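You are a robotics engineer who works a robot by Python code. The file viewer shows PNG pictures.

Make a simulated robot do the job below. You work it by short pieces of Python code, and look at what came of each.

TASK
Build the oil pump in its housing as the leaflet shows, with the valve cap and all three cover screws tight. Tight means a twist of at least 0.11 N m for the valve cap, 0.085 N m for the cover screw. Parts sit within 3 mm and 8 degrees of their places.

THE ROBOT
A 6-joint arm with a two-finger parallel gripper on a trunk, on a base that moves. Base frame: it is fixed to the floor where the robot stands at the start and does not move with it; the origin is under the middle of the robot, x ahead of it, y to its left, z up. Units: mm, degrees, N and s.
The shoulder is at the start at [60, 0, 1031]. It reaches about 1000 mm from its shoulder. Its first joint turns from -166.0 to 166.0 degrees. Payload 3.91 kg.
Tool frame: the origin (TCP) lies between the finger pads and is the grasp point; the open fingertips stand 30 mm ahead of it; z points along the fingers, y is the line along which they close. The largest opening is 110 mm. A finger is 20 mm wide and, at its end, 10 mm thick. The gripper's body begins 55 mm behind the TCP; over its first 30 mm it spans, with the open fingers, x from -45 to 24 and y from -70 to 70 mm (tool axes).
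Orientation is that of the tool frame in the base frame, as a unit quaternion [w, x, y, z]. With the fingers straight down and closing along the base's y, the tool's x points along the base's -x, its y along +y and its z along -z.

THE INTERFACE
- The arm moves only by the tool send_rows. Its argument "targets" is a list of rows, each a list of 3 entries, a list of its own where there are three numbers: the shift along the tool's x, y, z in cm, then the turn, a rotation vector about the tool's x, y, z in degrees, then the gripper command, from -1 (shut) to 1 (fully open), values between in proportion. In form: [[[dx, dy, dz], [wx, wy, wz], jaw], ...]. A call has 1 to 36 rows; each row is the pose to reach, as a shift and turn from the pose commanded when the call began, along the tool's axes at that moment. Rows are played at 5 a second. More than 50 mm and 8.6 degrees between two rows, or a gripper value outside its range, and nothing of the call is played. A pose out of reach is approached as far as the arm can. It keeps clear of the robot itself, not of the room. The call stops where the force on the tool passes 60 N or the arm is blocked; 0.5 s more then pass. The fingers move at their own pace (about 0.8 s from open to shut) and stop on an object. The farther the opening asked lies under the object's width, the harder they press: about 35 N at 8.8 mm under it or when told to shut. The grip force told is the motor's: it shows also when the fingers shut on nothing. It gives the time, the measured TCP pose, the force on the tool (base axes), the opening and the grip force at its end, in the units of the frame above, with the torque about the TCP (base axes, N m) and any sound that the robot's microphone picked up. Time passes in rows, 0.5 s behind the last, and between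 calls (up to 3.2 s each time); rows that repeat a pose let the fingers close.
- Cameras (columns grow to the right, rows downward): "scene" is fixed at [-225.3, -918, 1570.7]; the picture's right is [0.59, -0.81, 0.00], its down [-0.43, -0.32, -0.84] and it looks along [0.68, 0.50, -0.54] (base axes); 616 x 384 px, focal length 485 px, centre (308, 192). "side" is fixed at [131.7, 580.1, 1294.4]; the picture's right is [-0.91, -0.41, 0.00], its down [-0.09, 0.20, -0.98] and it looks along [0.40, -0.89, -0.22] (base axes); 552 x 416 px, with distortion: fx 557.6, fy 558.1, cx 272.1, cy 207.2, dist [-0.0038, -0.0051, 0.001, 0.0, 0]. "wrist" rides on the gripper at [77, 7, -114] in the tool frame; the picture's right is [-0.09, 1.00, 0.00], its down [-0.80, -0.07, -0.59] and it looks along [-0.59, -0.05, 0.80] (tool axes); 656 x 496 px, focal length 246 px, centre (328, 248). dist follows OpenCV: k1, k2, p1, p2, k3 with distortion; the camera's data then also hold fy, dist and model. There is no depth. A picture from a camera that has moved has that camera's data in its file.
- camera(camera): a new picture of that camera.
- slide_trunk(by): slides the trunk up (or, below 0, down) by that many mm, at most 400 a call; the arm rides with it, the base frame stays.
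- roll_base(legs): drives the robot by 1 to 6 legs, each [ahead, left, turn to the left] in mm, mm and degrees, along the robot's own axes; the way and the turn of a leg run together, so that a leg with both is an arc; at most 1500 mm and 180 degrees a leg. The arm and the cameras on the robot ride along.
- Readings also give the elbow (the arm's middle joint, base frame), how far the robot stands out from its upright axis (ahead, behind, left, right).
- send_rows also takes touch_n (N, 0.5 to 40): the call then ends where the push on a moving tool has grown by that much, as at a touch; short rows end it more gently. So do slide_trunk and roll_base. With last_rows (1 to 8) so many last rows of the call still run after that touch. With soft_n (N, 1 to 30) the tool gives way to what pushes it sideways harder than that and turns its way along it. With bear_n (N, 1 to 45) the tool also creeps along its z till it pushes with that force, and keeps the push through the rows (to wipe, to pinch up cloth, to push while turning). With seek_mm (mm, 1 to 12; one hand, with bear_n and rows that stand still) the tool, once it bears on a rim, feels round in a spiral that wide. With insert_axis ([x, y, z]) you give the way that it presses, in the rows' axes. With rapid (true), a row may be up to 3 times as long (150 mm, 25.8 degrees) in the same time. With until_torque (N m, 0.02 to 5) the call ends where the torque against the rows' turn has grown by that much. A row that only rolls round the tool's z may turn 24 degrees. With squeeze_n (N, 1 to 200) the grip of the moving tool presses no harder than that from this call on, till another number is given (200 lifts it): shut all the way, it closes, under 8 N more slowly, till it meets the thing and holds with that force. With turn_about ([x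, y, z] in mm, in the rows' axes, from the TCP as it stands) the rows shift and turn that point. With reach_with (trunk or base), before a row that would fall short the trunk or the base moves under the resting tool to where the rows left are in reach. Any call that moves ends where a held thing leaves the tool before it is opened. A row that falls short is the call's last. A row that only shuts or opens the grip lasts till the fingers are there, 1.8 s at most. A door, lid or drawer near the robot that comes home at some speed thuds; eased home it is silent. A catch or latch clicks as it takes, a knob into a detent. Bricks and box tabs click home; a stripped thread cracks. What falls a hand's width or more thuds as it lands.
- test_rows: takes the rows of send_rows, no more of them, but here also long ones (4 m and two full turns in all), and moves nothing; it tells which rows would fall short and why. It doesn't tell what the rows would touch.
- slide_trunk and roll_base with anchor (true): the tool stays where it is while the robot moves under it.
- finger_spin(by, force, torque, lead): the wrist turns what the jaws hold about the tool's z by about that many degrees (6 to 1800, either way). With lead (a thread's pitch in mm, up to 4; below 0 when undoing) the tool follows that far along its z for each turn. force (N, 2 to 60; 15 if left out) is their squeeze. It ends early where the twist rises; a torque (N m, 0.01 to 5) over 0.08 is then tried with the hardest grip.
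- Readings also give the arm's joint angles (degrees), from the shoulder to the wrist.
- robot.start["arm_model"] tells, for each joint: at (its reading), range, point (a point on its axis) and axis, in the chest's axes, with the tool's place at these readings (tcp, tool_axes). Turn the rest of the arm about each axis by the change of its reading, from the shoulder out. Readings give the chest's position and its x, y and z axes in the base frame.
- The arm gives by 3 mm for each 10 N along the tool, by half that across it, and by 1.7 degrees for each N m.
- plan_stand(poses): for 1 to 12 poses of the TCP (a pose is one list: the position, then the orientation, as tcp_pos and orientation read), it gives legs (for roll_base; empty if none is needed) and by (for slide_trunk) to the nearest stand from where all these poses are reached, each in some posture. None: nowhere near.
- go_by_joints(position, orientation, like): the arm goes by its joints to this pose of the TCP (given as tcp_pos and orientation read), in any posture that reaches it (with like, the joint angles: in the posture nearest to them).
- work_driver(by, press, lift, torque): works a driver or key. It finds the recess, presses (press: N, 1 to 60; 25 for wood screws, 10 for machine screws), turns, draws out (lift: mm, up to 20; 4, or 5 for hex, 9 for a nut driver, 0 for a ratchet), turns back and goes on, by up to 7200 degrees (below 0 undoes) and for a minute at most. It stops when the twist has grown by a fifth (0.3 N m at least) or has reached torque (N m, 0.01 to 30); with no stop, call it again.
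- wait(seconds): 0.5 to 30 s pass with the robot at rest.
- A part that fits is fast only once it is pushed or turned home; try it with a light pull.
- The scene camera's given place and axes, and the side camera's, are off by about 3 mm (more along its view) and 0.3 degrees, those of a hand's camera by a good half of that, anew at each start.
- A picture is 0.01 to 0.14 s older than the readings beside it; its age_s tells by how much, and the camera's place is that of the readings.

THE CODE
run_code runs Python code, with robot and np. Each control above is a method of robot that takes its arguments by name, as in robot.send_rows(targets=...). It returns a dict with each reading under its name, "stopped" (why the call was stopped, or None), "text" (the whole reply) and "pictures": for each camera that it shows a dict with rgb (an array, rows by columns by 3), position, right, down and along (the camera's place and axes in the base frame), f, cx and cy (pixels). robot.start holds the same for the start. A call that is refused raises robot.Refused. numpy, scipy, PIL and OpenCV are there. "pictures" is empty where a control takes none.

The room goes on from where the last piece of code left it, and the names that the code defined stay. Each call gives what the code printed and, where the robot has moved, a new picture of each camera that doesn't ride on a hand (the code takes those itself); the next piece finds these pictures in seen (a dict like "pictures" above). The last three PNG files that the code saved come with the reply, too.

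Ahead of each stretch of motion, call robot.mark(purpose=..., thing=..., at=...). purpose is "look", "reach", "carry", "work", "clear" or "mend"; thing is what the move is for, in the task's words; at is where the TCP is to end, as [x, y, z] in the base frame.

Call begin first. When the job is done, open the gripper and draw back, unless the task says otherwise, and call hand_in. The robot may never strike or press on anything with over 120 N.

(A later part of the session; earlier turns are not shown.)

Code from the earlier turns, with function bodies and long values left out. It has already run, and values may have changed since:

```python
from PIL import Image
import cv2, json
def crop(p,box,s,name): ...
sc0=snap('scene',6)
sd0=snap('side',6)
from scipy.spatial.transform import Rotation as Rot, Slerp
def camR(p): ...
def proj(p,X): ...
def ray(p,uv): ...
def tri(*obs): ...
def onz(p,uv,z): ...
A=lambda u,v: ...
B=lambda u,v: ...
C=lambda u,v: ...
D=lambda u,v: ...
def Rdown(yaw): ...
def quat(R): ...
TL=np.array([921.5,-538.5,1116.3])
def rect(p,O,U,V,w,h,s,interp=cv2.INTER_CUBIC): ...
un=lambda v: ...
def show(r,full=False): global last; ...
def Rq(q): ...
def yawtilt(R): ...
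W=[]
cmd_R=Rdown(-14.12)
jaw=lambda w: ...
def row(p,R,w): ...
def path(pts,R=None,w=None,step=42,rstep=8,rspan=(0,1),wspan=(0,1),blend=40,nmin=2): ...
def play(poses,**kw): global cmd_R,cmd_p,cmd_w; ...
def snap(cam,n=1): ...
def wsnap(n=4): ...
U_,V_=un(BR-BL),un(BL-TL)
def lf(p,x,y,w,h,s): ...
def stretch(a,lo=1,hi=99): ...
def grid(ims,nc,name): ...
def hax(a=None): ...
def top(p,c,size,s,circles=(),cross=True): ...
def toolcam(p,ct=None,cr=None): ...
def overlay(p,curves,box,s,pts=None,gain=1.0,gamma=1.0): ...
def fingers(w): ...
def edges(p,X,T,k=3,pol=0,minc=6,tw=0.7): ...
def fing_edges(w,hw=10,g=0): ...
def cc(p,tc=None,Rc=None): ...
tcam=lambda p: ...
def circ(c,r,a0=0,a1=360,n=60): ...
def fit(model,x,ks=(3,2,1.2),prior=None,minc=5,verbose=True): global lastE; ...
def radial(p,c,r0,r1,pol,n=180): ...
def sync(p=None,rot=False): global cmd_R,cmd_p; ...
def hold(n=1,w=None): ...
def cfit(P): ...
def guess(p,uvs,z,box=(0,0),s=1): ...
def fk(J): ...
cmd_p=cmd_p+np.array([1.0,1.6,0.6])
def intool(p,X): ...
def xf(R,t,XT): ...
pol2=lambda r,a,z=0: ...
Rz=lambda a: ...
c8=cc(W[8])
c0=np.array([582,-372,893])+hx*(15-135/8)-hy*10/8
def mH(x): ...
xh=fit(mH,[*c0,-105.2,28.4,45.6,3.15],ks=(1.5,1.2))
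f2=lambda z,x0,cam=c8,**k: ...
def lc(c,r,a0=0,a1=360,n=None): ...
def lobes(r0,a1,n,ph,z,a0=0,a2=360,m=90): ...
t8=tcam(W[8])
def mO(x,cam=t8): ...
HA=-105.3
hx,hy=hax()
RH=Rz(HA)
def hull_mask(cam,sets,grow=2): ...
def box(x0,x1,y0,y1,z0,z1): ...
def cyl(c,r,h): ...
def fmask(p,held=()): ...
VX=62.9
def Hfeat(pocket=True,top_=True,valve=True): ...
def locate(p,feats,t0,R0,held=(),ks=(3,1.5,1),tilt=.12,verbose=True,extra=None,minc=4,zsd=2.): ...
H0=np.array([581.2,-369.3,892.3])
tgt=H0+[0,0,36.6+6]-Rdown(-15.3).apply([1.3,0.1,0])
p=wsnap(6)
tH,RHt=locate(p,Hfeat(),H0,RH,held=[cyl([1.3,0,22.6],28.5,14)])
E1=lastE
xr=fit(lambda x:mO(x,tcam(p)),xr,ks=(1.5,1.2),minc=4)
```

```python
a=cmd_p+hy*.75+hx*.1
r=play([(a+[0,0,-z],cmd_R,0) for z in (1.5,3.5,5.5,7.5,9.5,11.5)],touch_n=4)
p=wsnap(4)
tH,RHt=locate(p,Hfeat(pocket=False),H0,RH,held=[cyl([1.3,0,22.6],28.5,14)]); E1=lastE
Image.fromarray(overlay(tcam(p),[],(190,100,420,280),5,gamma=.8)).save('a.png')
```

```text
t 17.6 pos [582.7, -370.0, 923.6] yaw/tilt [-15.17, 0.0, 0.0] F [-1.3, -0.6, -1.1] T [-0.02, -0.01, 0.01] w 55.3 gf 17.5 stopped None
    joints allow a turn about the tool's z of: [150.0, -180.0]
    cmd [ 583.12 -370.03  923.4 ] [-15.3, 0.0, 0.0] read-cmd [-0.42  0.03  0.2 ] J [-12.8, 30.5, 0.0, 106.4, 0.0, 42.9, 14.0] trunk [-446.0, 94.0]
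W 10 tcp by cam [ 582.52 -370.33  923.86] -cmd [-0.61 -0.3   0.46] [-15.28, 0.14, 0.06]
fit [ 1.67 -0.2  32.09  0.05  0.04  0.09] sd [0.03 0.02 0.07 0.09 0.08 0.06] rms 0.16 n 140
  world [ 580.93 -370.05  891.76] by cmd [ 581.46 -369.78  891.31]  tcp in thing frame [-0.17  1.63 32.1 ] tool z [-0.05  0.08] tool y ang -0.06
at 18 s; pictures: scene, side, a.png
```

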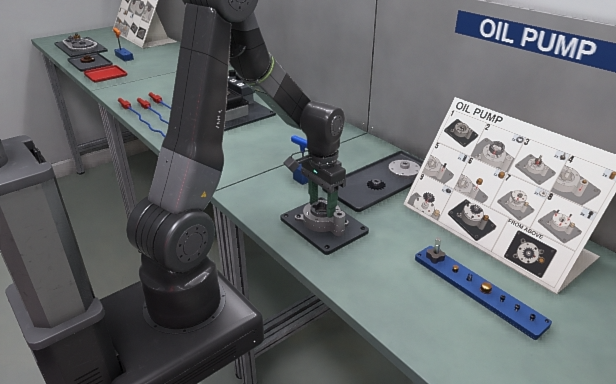

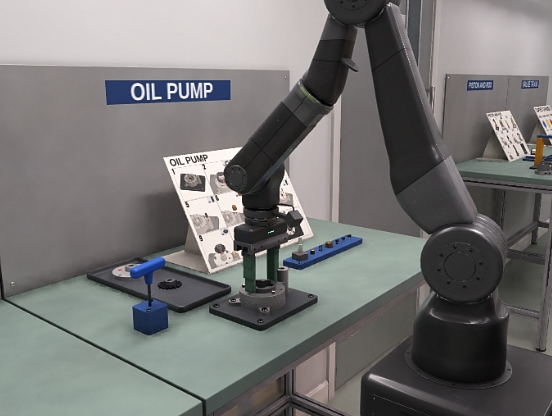

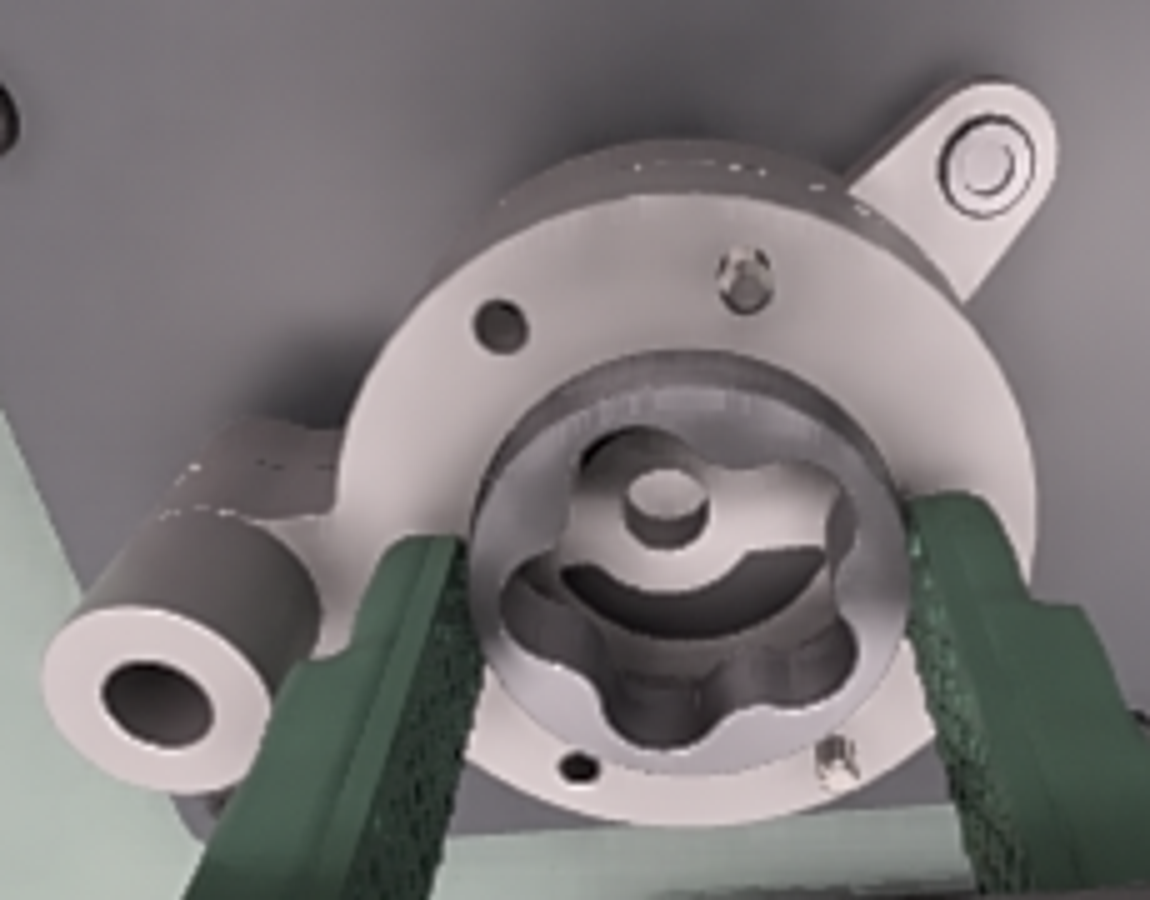

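```python
a=cmd_p+[0,0,-1.0]
robot.mark(purpose='clear',thing='outer rotor',at=a.tolist())
r=play([(a,cmd_R,0),(a,cmd_R,60)])
p=wsnap(4)
tH,RHt=locate(p,Hfeat(pocket=False),H0,RH); E1=lastE
def outerfit(p,tH,RHt,ph=0):
    return fit(lambda x:[(tcam(p),*xf(RHt,tH+RHt.apply([x[0],x[1],0]),lobes(21,3.1,5,x[2],-.2,m=120)),0)],[0,0,ph],ks=(2,1.2))
print(outerfit(p,tH,RHt))
Image.fromarray(overlay(tcam(p),[],(190,100,420,280),5,gamma=.8,pts=lastE)).save('a.png')
# rack parts from the earlier views
c2=cc(W[2]); c1=cc(W[1])
grid([top(c2,[612,-657,880],90,5),top(c1,[612,-657,880],90,5),top(sc0,[612,-657,880],90,5),overlay(c2,[],(55,100,130,155),6),overlay(sc0,[],(420,232,455,267),12),overlay(sd0,[],(285,232,320,267),12)],3,'b.png')
```

```text
t 19.3 pos [584.1, -369.6, 921.9] yaw/tilt [-15.29, -0.02, -0.11] F [-0.3, -0.3, -0.2] T [0.0, 0.02, -0.03] w 59.9 gf 0.1 stopped None
    joints allow a turn about the tool's z of: [150.0, -180.0]
    cmd [ 583.12 -370.03  922.4 ] [-15.3, 0.0, 0.0] read-cmd [ 0.98  0.43 -0.5 ] J [-12.8, 30.7, 0.0, 106.5, 0.0, 42.8, 14.0] trunk [-446.0, 94.0]
W 11 tcp by cam [ 582.29 -369.31  922.68] -cmd [-0.84  0.73  0.28] [-15.19, 0.11, -0.09]
fit [ 1.19 -0.33 30.87  0.17 -0.    0.18] sd [0.03 0.03 0.08 0.08 0.08 0.05] rms 0.17 n 144
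  world [ 581.11 -369.36  891.8 ] by cmd [ 581.89 -370.04  891.53]  tcp in thing frame [-0.36  1.21 30.87] tool z [ 0.06 -0.04] tool y ang -0.07
fit [-0.18  0.   -0.34] sd [0.04 0.03 0.17] rms 0.22 n 118
[-0.18  0.   -0.34]
at 19 s; pictures: scene, side, a.png, b.png
```

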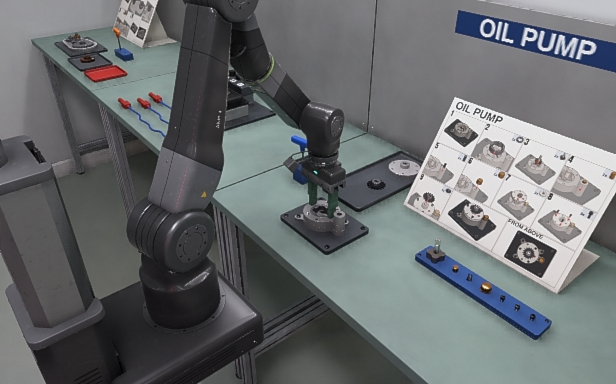

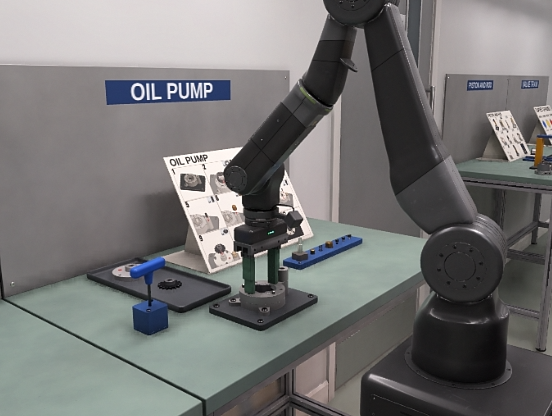

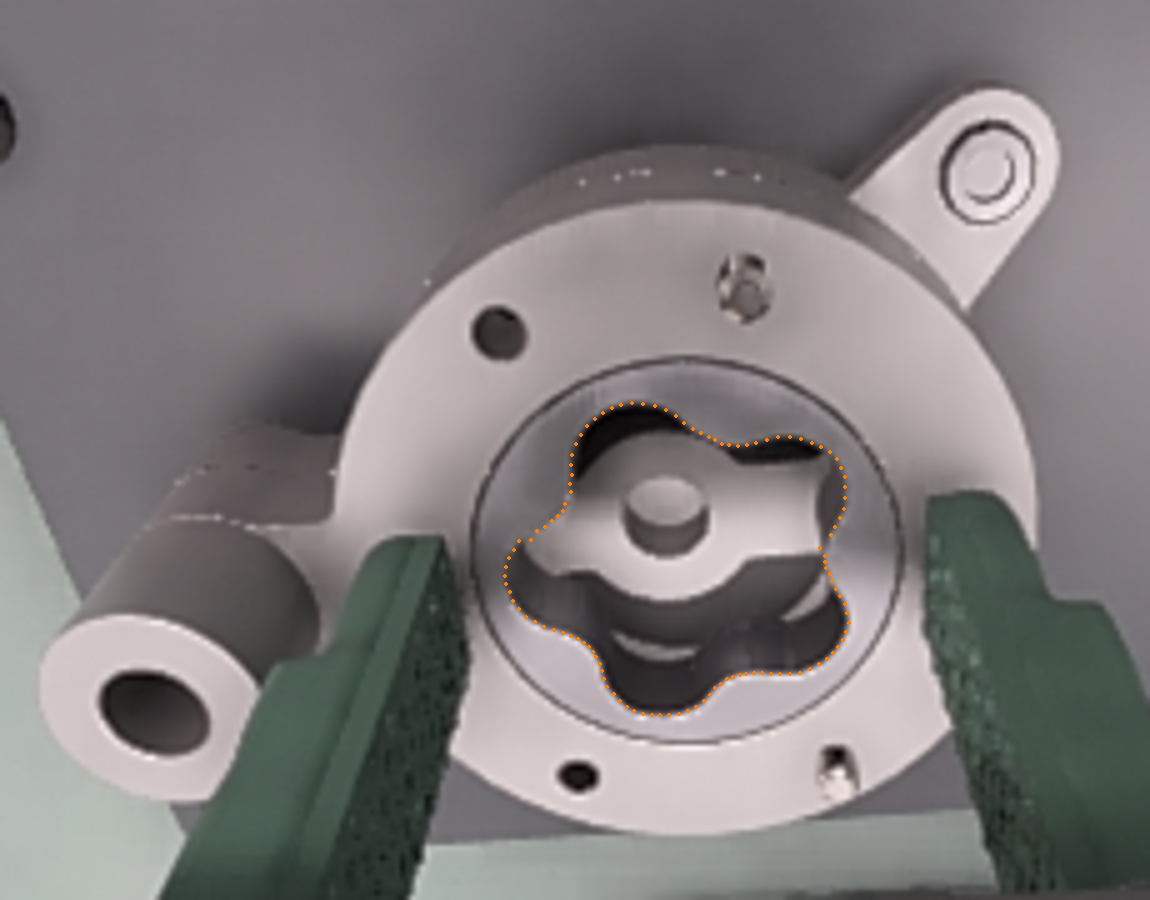

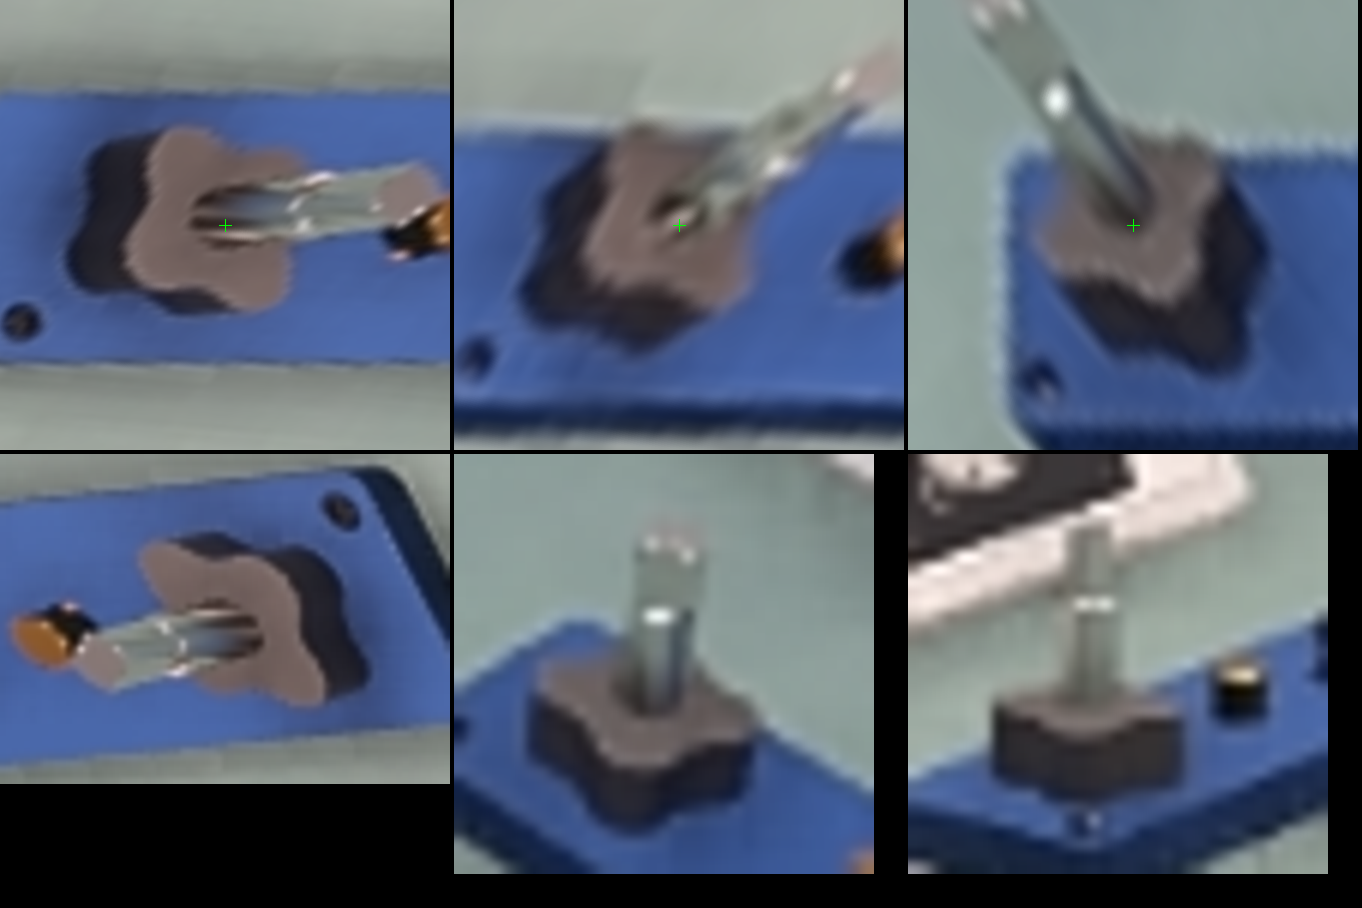

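```python
I0=np.array([612,-657,880.])+hx*-1.5+hy*1.2
robot.mark(purpose='reach',thing='inner rotor',at=[I0[0],I0[1],934])
r=play(path([cmd_p+[0,0,62],[I0[0],I0[1]+10,984],[I0[0],I0[1],960]],R=-76.3,w=30,step=42,blend=30,rspan=(.13,.97),wspan=(.1,1)))
p=wsnap(6); crop(p,(0,0,656,496),2,'w.png')
grid([top(cc(p),I0,80,8),top(cc(p),[I0[0],I0[1],917],40,16)],2,'a.png')
```

```text
t 22.8 pos [613.7, -656.9, 959.8] yaw/tilt [-76.19, -0.04, 0.32] F [0.6, -0.1, -1.0] T [0.0, -0.02, 0.0] w 30.0 gf 0.0 stopped None
    joints allow a turn about the tool's z of: [130.0, -210.0]
    cmd [ 613.55 -655.87  960.  ] [-76.3, 0.0, 0.0] read-cmd [ 0.15 -1.03 -0.2 ] J [20.1, 42.4, 0.0, 76.2, 0.2, 61.5, 42.0] trunk [-446.0, 94.0]
W 12 tcp by cam [ 614.24 -656.5   959.13] -cmd [ 0.69 -0.63 -0.87] [-76.32, -0.09, 0.34]
at 23 s; pictures: scene, side, w.png, a.png
```

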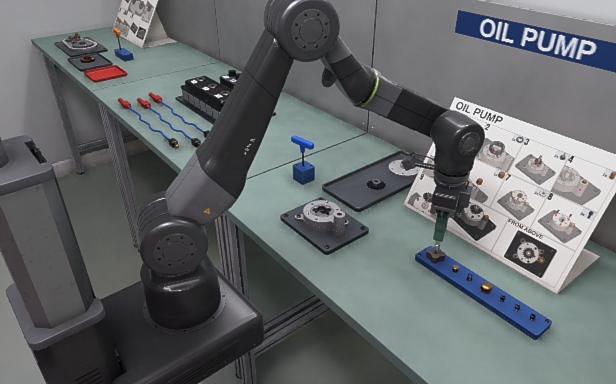

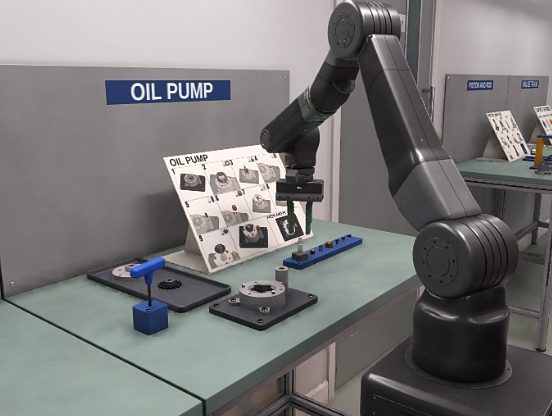

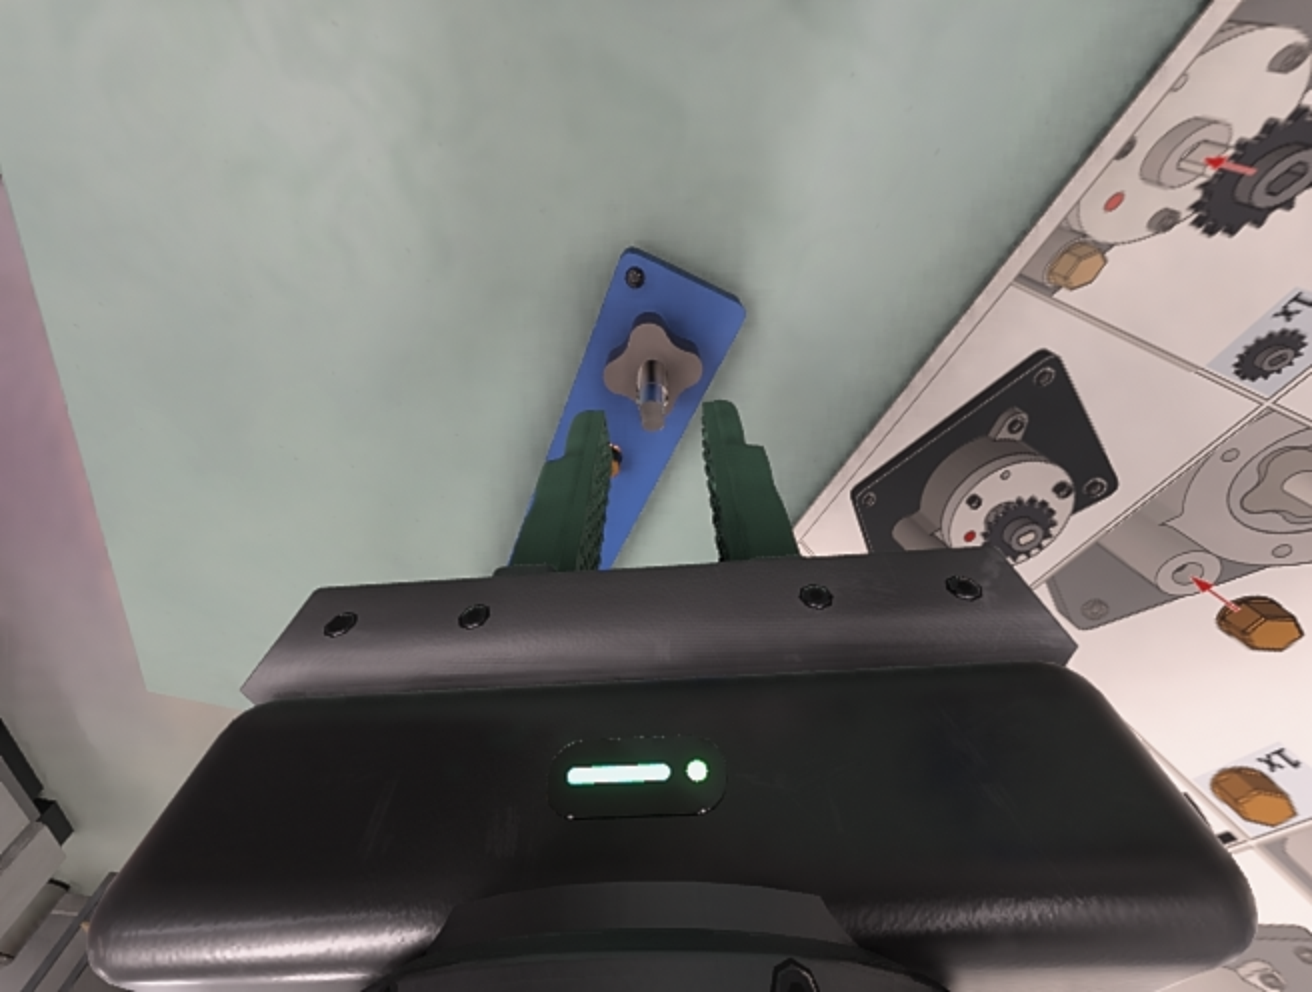

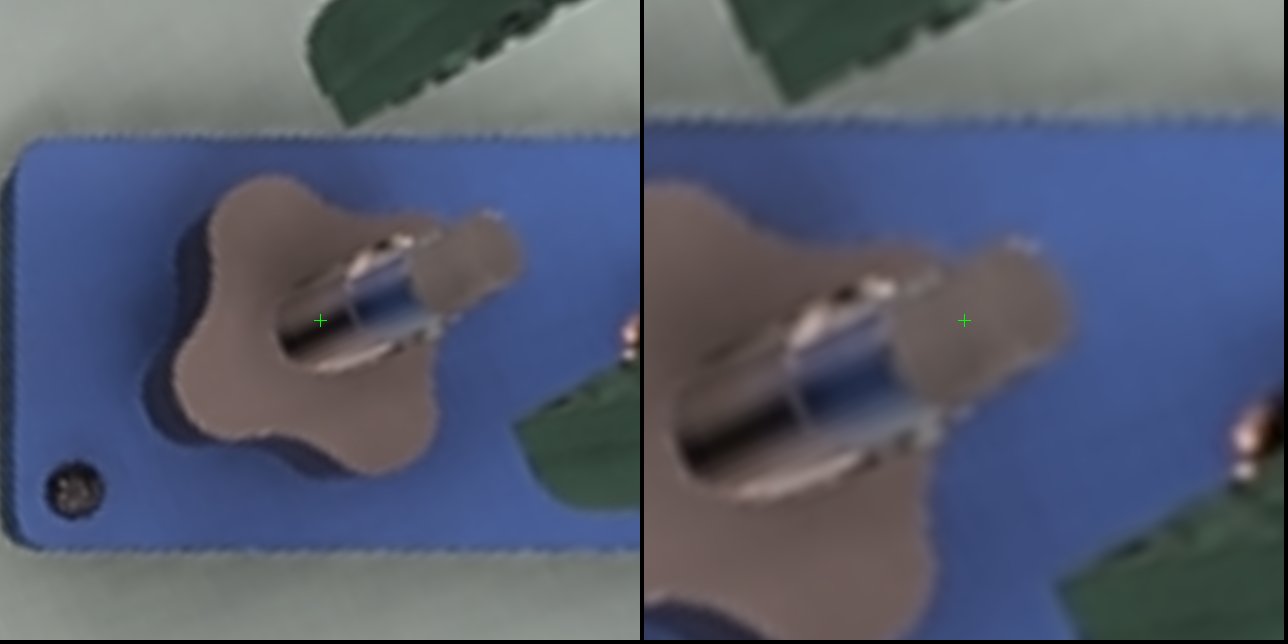

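```python
c12=cc(p)
Image.fromarray(rect(c12,TL+V_*110,U_,V_,260,190,5.2)).save('b.png')
mI=lambda x,cams:[(c,*xf(Rz(HA+x[3]),x[:3],lobes(x[4],x[5],4,0,0,a0,a1)),0) for c,a0,a1 in cams]
xi=fit(lambda x:mI(x,[(c12,35,325)]),[*I0,25,17.4,3],ks=(2,1.2),prior=lambda x:[(x[2]-880)/.1])
xi2=fit(lambda x:mI(x,[(c12,35,325),(c2,10,300)]),xi,ks=(2,1.2))
xi3=fit(lambda x:mI(x,[(c2,10,300)]),xi,ks=(2,1.2),prior=lambda x:[(x[2]-880)/.1])
print(intool(p,xi[:3]))
Image.fromarray(overlay(c12,[m[1] for m in mI(xi,[(c12,35,325)])]+[circ([xi[0],xi[1],z],6)[0] for z in (880,902,917)],(290,145,365,225),12)).save('a.png')
```

```text
fit [ 612.82 -656.03  880.     31.07   17.58    3.05] sd [0.04 0.06 0.1  0.22 0.03 0.04] rms 0.18 n 91
fit [ 613.04 -656.18  879.83   31.2    17.62    3.04] sd [0.04 0.08 0.15 0.2  0.03 0.03] rms 0.24 n 180
fit [ 613.45 -656.25  880.     31.07   17.64    2.89] sd [0.05 0.11 0.1  0.33 0.05 0.06] rms 0.13 n 91
[ 0.31 -1.26 79.14]
at 23 s; pictures: b.png, a.png
```

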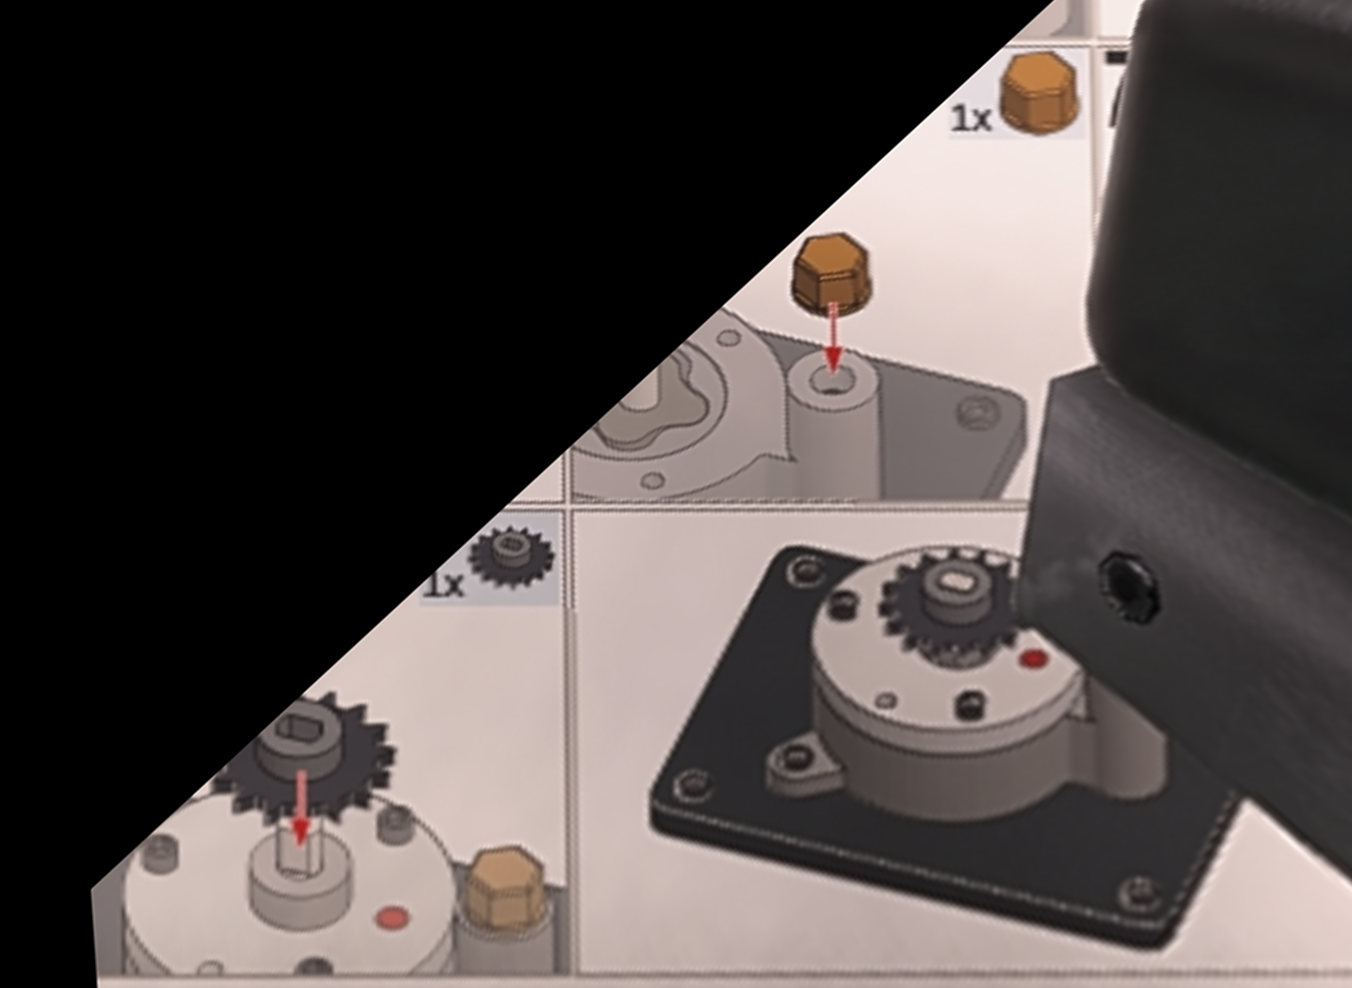

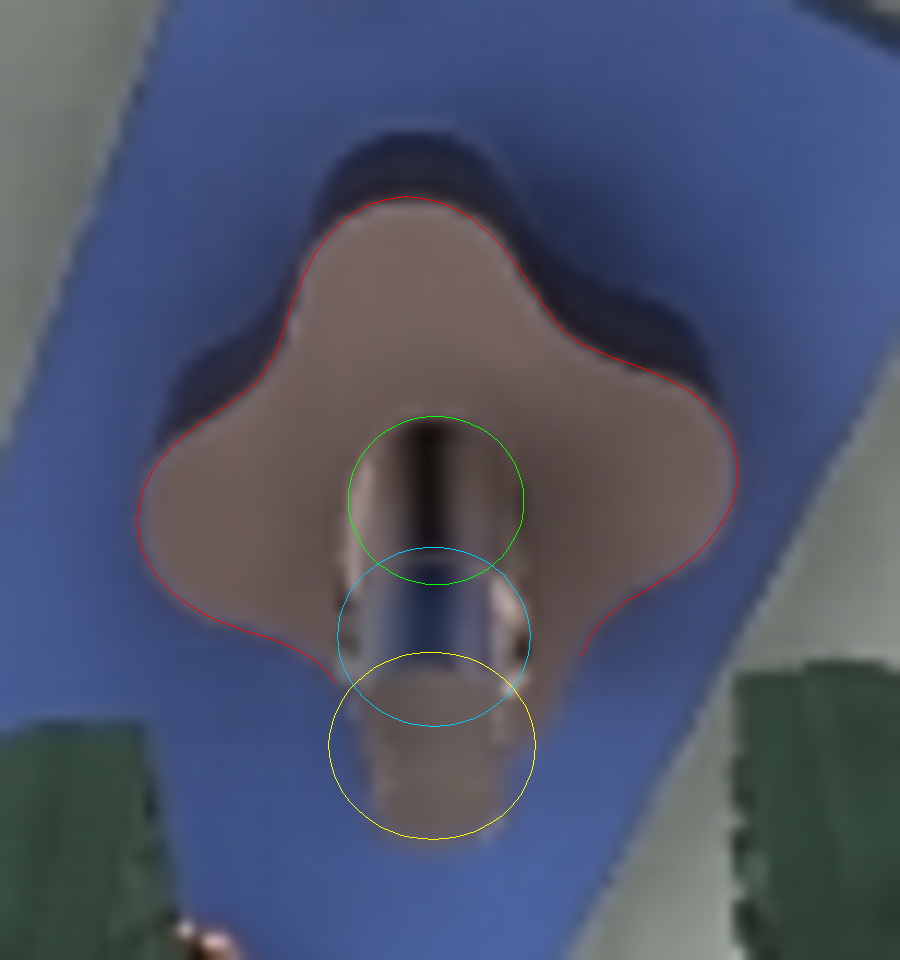

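```python
def goal(p,d,want,R=None):
    R=cmd_R if R is None else (Rdown(R) if np.isscalar(R) else R)
    return cmd_p+p['Rc'].apply(d)-R.apply(want)
tgt=goal(p,intool(p,xi[:3]),[0,0,55]); print(tgt)
r=play(path([tgt+[0,0,14],tgt],R=-74.2,w=16,step=12,blend=8,rspan=(0,.6)),touch_n=6)
p=wsnap(4)
def fitI(p,x0):
    t=tcam(p); m=fmask(p)
    XT=lobes(17.58,3.05,4,0,0,-150,150,120); uv=proj(t,xf(Rz(x0[3]),x0[:3],XT)[0]); ok=m[uv[:,1].astype(int),uv[:,0].astype(int)]==0
    XT=(XT[0][ok],XT[1][ok])
    return fit(lambda x:[(t,*xf(Rz(x[3]),x[:3],XT),0)],x0,ks=(2,1.2),prior=lambda x:[(x[2]-x0[2])/.5],minc=4)
xin=fitI(p,np.array([0,0,55,0.]))
Image.fromarray(overlay(tcam(p),[],(280,145,380,245),9,pts=lastE)).save('a.png')
```

```text
[ 612.14 -655.4   935.87]
t 24.1 pos [612.1, -657.0, 936.2] yaw/tilt [-74.47, -0.11, 0.23] F [0.7, 0.0, 0.1] T [-0.03, 0.01, 0.0] w 15.8 gf 0.1 stopped None
    joints allow a turn about the tool's z of: [130.0, -210.0]
    cmd [ 612.14 -655.4   935.87] [-74.2, 0.0, 0.0] read-cmd [-0.04 -1.6   0.33] J [20.1, 44.1, 0.0, 77.4, 0.2, 58.5, 40.1] trunk [-446.0, 94.0]
W 13 tcp by cam [ 612.87 -656.36  937.75] -cmd [ 0.73 -0.96  1.89] [-74.4, -0.09, 0.24]
fit [ 0.92 -0.01 55.85 -0.35] sd [0.15 0.04 0.42 0.2 ] rms 0.19 n 75
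at 24 s; pictures: scene, side, a.png
```

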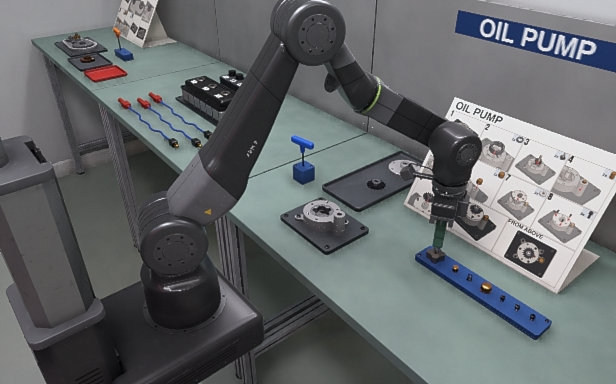

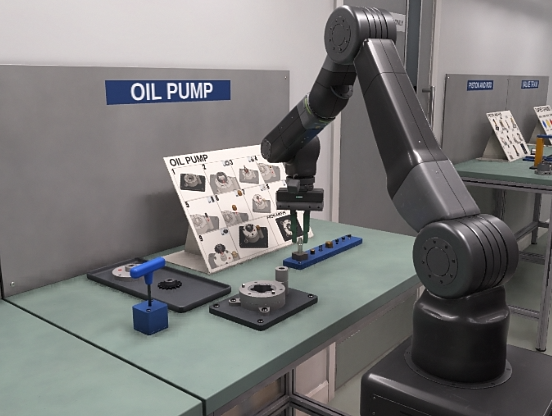

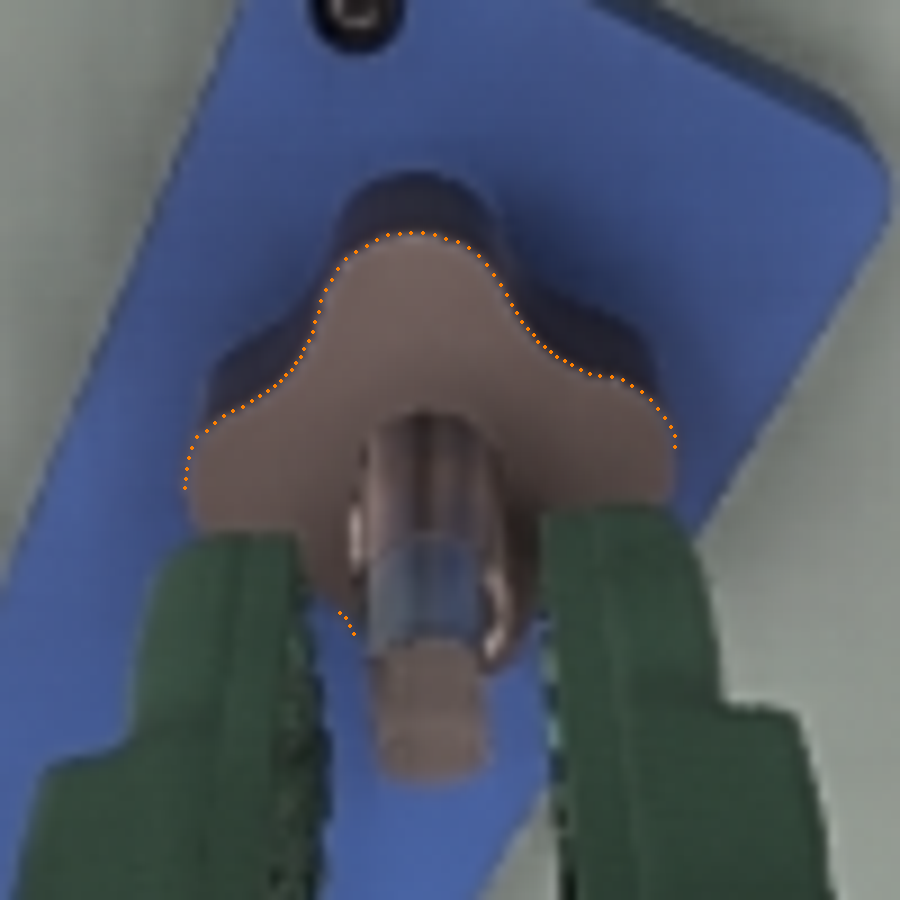

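```python
r=play(hold(1,0),squeeze_n=25)
p=wsnap(4); xin=fitI(p,xin)
H0=np.array([581.6,-369.8,891.6])
Hw=lambda x,y,z:H0+RH.apply([x,y,z])
tgt=Hw(3,0,70+10)-Rdown(-105.3).apply([xin[0],xin[1],0])
robot.mark(purpose='carry',thing='inner rotor',at=(tgt+[0,0,-24]).tolist())
if 4<r['grip_width']<10:
    r=play(path([cmd_p+[0,0,70],[tgt[0],tgt[1],1012],tgt],R=-105.3,step=38,blend=32,rspan=(.12,.95)))
    p=wsnap(6); xin=fitI(p,xin); E2=lastE
    tH,RHt=locate(p,Hfeat(pocket=False),H0,RH,held=[cyl(xin[:3],21,14)]); E1=lastE
    print('rotor top in housing',RHt.inv().apply(xin[:3]-tH))
    Image.fromarray(overlay(tcam(p),[xf(RHt,tH,lobes(21,3.1,5,0,0))[0],xf(Rz(xin[3]),xin[:3],lobes(17.58,3.05,4,0,14,-100,100))[0]],(250,100,400,250),7,gamma=.8,pts=np.r_[E1,E2])).save('a.png')
```

```text
t 25.8 pos [612.6, -655.3, 935.2] yaw/tilt [-74.31, 0.34, -0.12] F [-0.1, -0.9, 0.5] T [-0.04, -0.02, -0.06] w 7.8 gf 21.3 stopped None
    mean force: [0.27, -0.2, 0.01] | joints allow a turn about the tool's z of: [130.0, -210.0]
    cmd [ 612.14 -655.4   935.87] [-74.2, 0.0, 0.0] read-cmd [ 0.46  0.1  -0.67] J [20.1, 44.0, 0.0, 77.9, 0.1, 57.9, 40.2] trunk [-446.0, 94.0]
W 14 tcp by cam [ 611.82 -656.22  936.86] -cmd [-0.32 -0.83  1.  ] [-74.47, 0.22, -0.08]
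fit [ 0.91 -0.06 56.3  -0.1 ] sd [0.12 0.03 0.33 0.19] rms 0.18 n 81
t 29.8 pos [582.2, -375.0, 971.9] yaw/tilt [-105.27, 0.07, -0.09] F [0.4, -0.3, -2.1] T [-0.01, 0.03, 0.05] w 7.8 gf 20.8 stopped None
    joints allow a turn about the tool's z of: [70.0, -270.0]
    cmd [ 580.63 -373.59  971.6 ] [-105.3, 0.0, 0.0] read-cmd [ 1.57 -1.41  0.3 ] J [-12.2, 24.7, 0.0, 104.1, -0.2, 51.2, 103.5] trunk [-446.0, 94.0]
W 15 tcp by cam [ 581.47 -373.69  972.52] -cmd [ 0.85 -0.1   0.92] [-105.48, -0.06, -0.23]
fit [ 0.87 -0.04 56.22 -0.11] sd [0.12 0.04 0.34 0.2 ] rms 0.21 n 78
fit [ 4.87 -0.61 80.25 -0.   -0.1  -0.  ] sd [0.03 0.03 0.1  0.09 0.11 0.06] rms 0.16 n 167
  world [ 582.1  -369.16  892.25] by cmd [ 581.32 -368.73  891.35]  tcp in thing frame [ 4.68  0.59 80.26] tool z [0.13 0.  ] tool y ang -90.18
rotor top in housing [ 3.95  0.56 24.04]
at 30 s; pictures: scene, side, a.png
```

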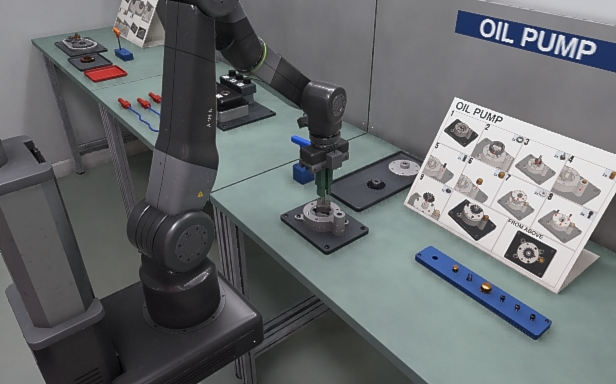

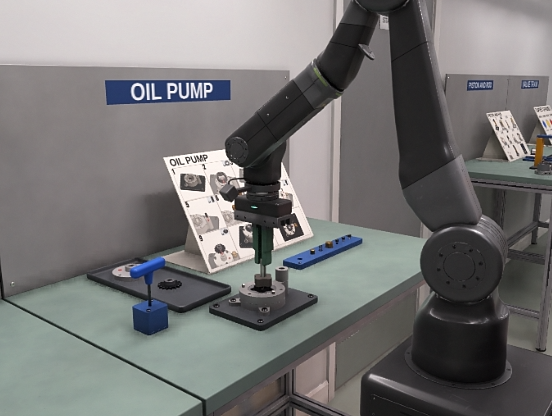

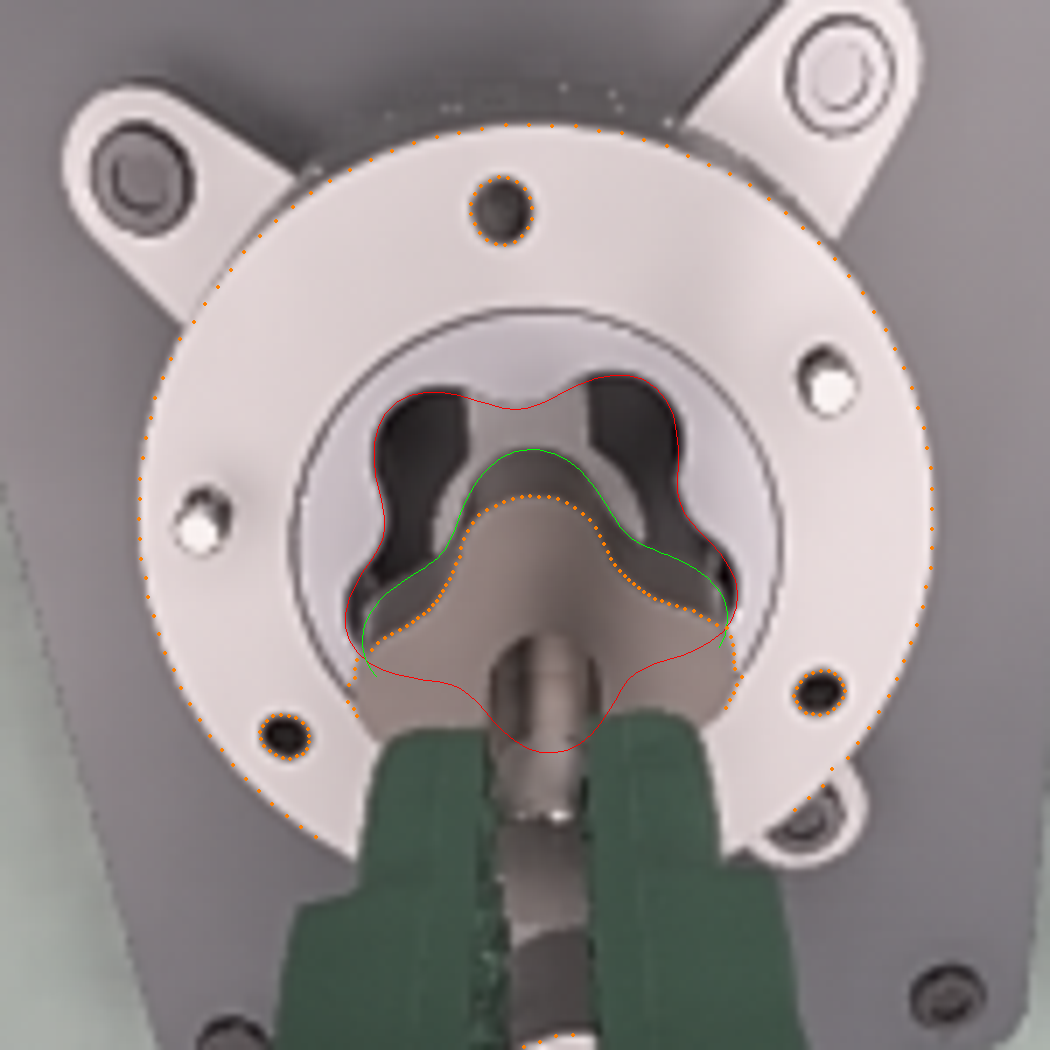

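```python
a=cmd_p-hx*1.05-hy*.56
r=play([(a+[0,0,-z],cmd_R,0) for z in (2,5,8,10,12,14,17,20,22.5,24.6)],touch_n=3)
p=wsnap(4); xin=fitI(p,xin); E2=lastE
tH,RHt=locate(p,Hfeat(pocket=False),H0,RH,held=[cyl(xin[:3],21,14)]); E1=lastE
print('rotor top in housing',RHt.inv().apply(xin[:3]-tH))
Image.fromarray(overlay(tcam(p),[],(250,100,400,250),6,gamma=.8)).save('a.png')
```

```text
t 32.0 pos [581.6, -373.5, 948.7] yaw/tilt [-105.27, -0.02, -0.16] F [-0.1, -0.9, -1.3] T [-0.08, 0.0, 0.0] w 7.8 gf 20.6 stopped None
    joints allow a turn about the tool's z of: [70.0, -270.0]
    cmd [ 580.36 -372.43  947.  ] [-105.3, 0.0, 0.0] read-cmd [ 1.24 -1.07  1.7 ] J [-12.5, 27.4, 0.0, 105.5, -0.3, 47.1, 103.9] trunk [-446.0, 94.0]
W 16 tcp by cam [ 580.38 -372.7   948.05] -cmd [ 0.02 -0.27  1.05] [-105.43, -0.14, -0.22]
fit [ 1.14 -0.06 55.84 -0.  ] sd [0.12 0.04 0.34 0.21] rms 0.18 n 69
fit [ 3.32 -0.22 56.27 -0.03 -0.09  0.04] sd [0.03 0.02 0.09 0.09 0.11 0.06] rms 0.14 n 145
  world [ 580.92 -369.66  891.76] by cmd [ 581.03 -369.17  890.73]  tcp in thing frame [ 3.17  0.26 56.28] tool z [ 0.16 -0.05] tool y ang -90.17
rotor top in housing [2.18 0.15 0.44]
at 32 s; pictures: scene, side, a.png
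```

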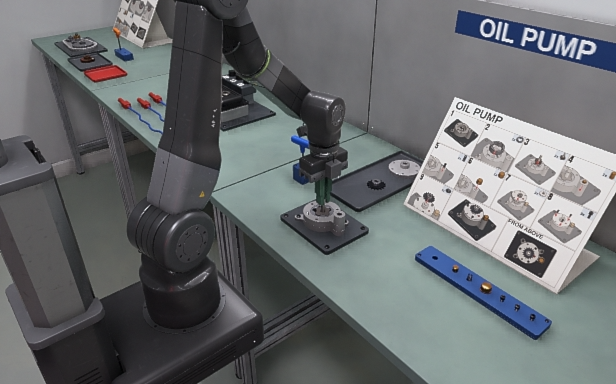

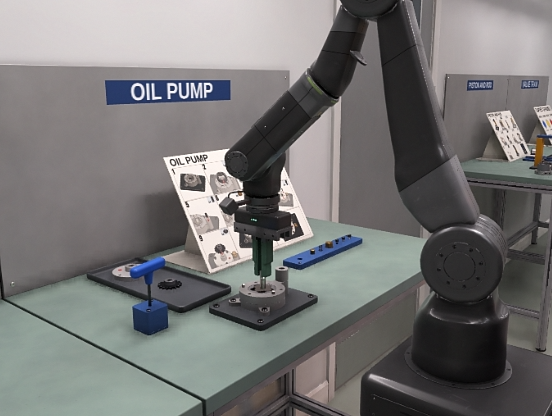

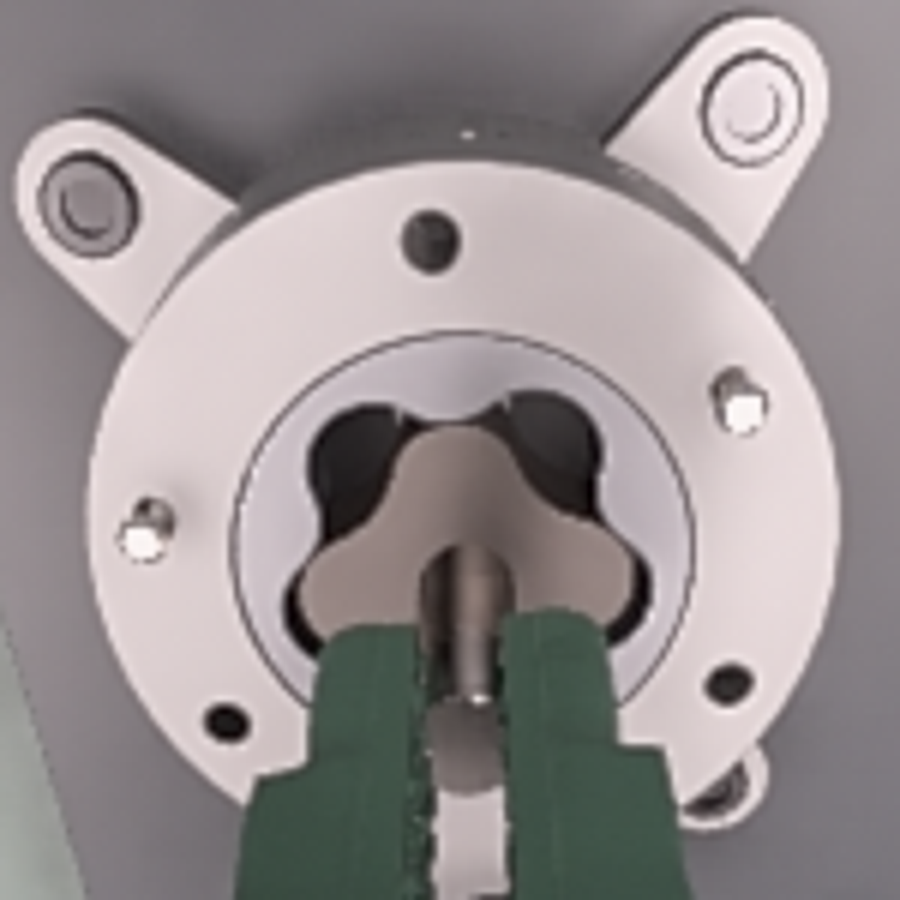

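```python
def resync(r=None):
    """after a call that ended early: take the pose from the readings"""
    global cmd_p
    p=wsnap(4); cmd_p=(p['tc']+p['tcp'])/2-OFF; p['cmd_p']=cmd_p.copy(); return p
OFF=np.array([.3,-.5,.3])
r=play([(cmd_p+hx*.3+[0,0,-z],cmd_R,0) for z in (1,2)])
if r['contact_force'][2]>0.5:
    robot.mark(purpose='clear',thing='inner rotor',at=(cmd_p+[0,0,28]).tolist())
    r=play(hold(1,22))
    p=wsnap(4); xin=fitI(p,xin)
    tH,RHt=locate(p,Hfeat(pocket=False),H0,RH,held=[cyl(xin[:3],21,14)])
    print('rotor top in housing',RHt.inv().apply(xin[:3]-tH))
    Image.fromarray(overlay(tcam(p),[],(250,100,400,250),6,gamma=.8)).save('a.png')
```

```text
t 32.5 pos [581.3, -373.6, 948.6] yaw/tilt [-105.28, 0.23, -0.11] F [0.9, -1.1, 7.3] T [-0.01, 0.02, -0.01] w 7.8 gf 21.2 stopped None
    joints allow a turn about the tool's z of: [70.0, -270.0]
    cmd [ 580.28 -372.72  945.  ] [-105.3, 0.0, 0.0] read-cmd [ 1.02 -0.88  3.6 ] J [-12.4, 27.4, 0.0, 105.6, -0.2, 46.8, 103.7] trunk [-446.0, 94.0]
t 33.8 pos [581.7, -373.7, 948.6] yaw/tilt [-105.27, 0.16, -0.02] F [0.2, -1.0, 0.2] T [0.02, 0.0, 0.0] w 21.3 gf 0.1 stopped None
    mean force: [0.09, 0.09, 0.15] | joints allow a turn about the tool's z of: [70.0, -270.0]
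    cmd [ 580.28 -372.72  945.  ] [-105.3, 0.0, 0.0] read-cmd [ 1.42 -0.98  3.6 ] J [-12.4, 27.4, 0.0, 105.5, 0.0, 47.0, 103.6] trunk [-446.0, 94.0]
W 17 tcp by cam [ 580.42 -372.19  949.08] -cmd [0.14 0.53 4.08] [-105.37, 0.04, 0.0]
fit [ 0.87 -0.1  55.42  0.04] sd [0.13 0.04 0.37 0.21] rms 0.23 n 74
fit [ 3.24 -0.37 56.24  0.03 -0.1   0.05] sd [0.03 0.03 0.1  0.1  0.11 0.07] rms 0.13 n 121
  world [ 580.96 -368.97  892.84] by cmd [ 580.78 -369.5   888.76]  tcp in thing frame [ 3.35  0.36 56.23] tool z [-0.11  0.01] tool y ang -90.12
rotor top in housing [2.37 0.27 0.81]
at 34 s; pictures: scene, side, a.png
```

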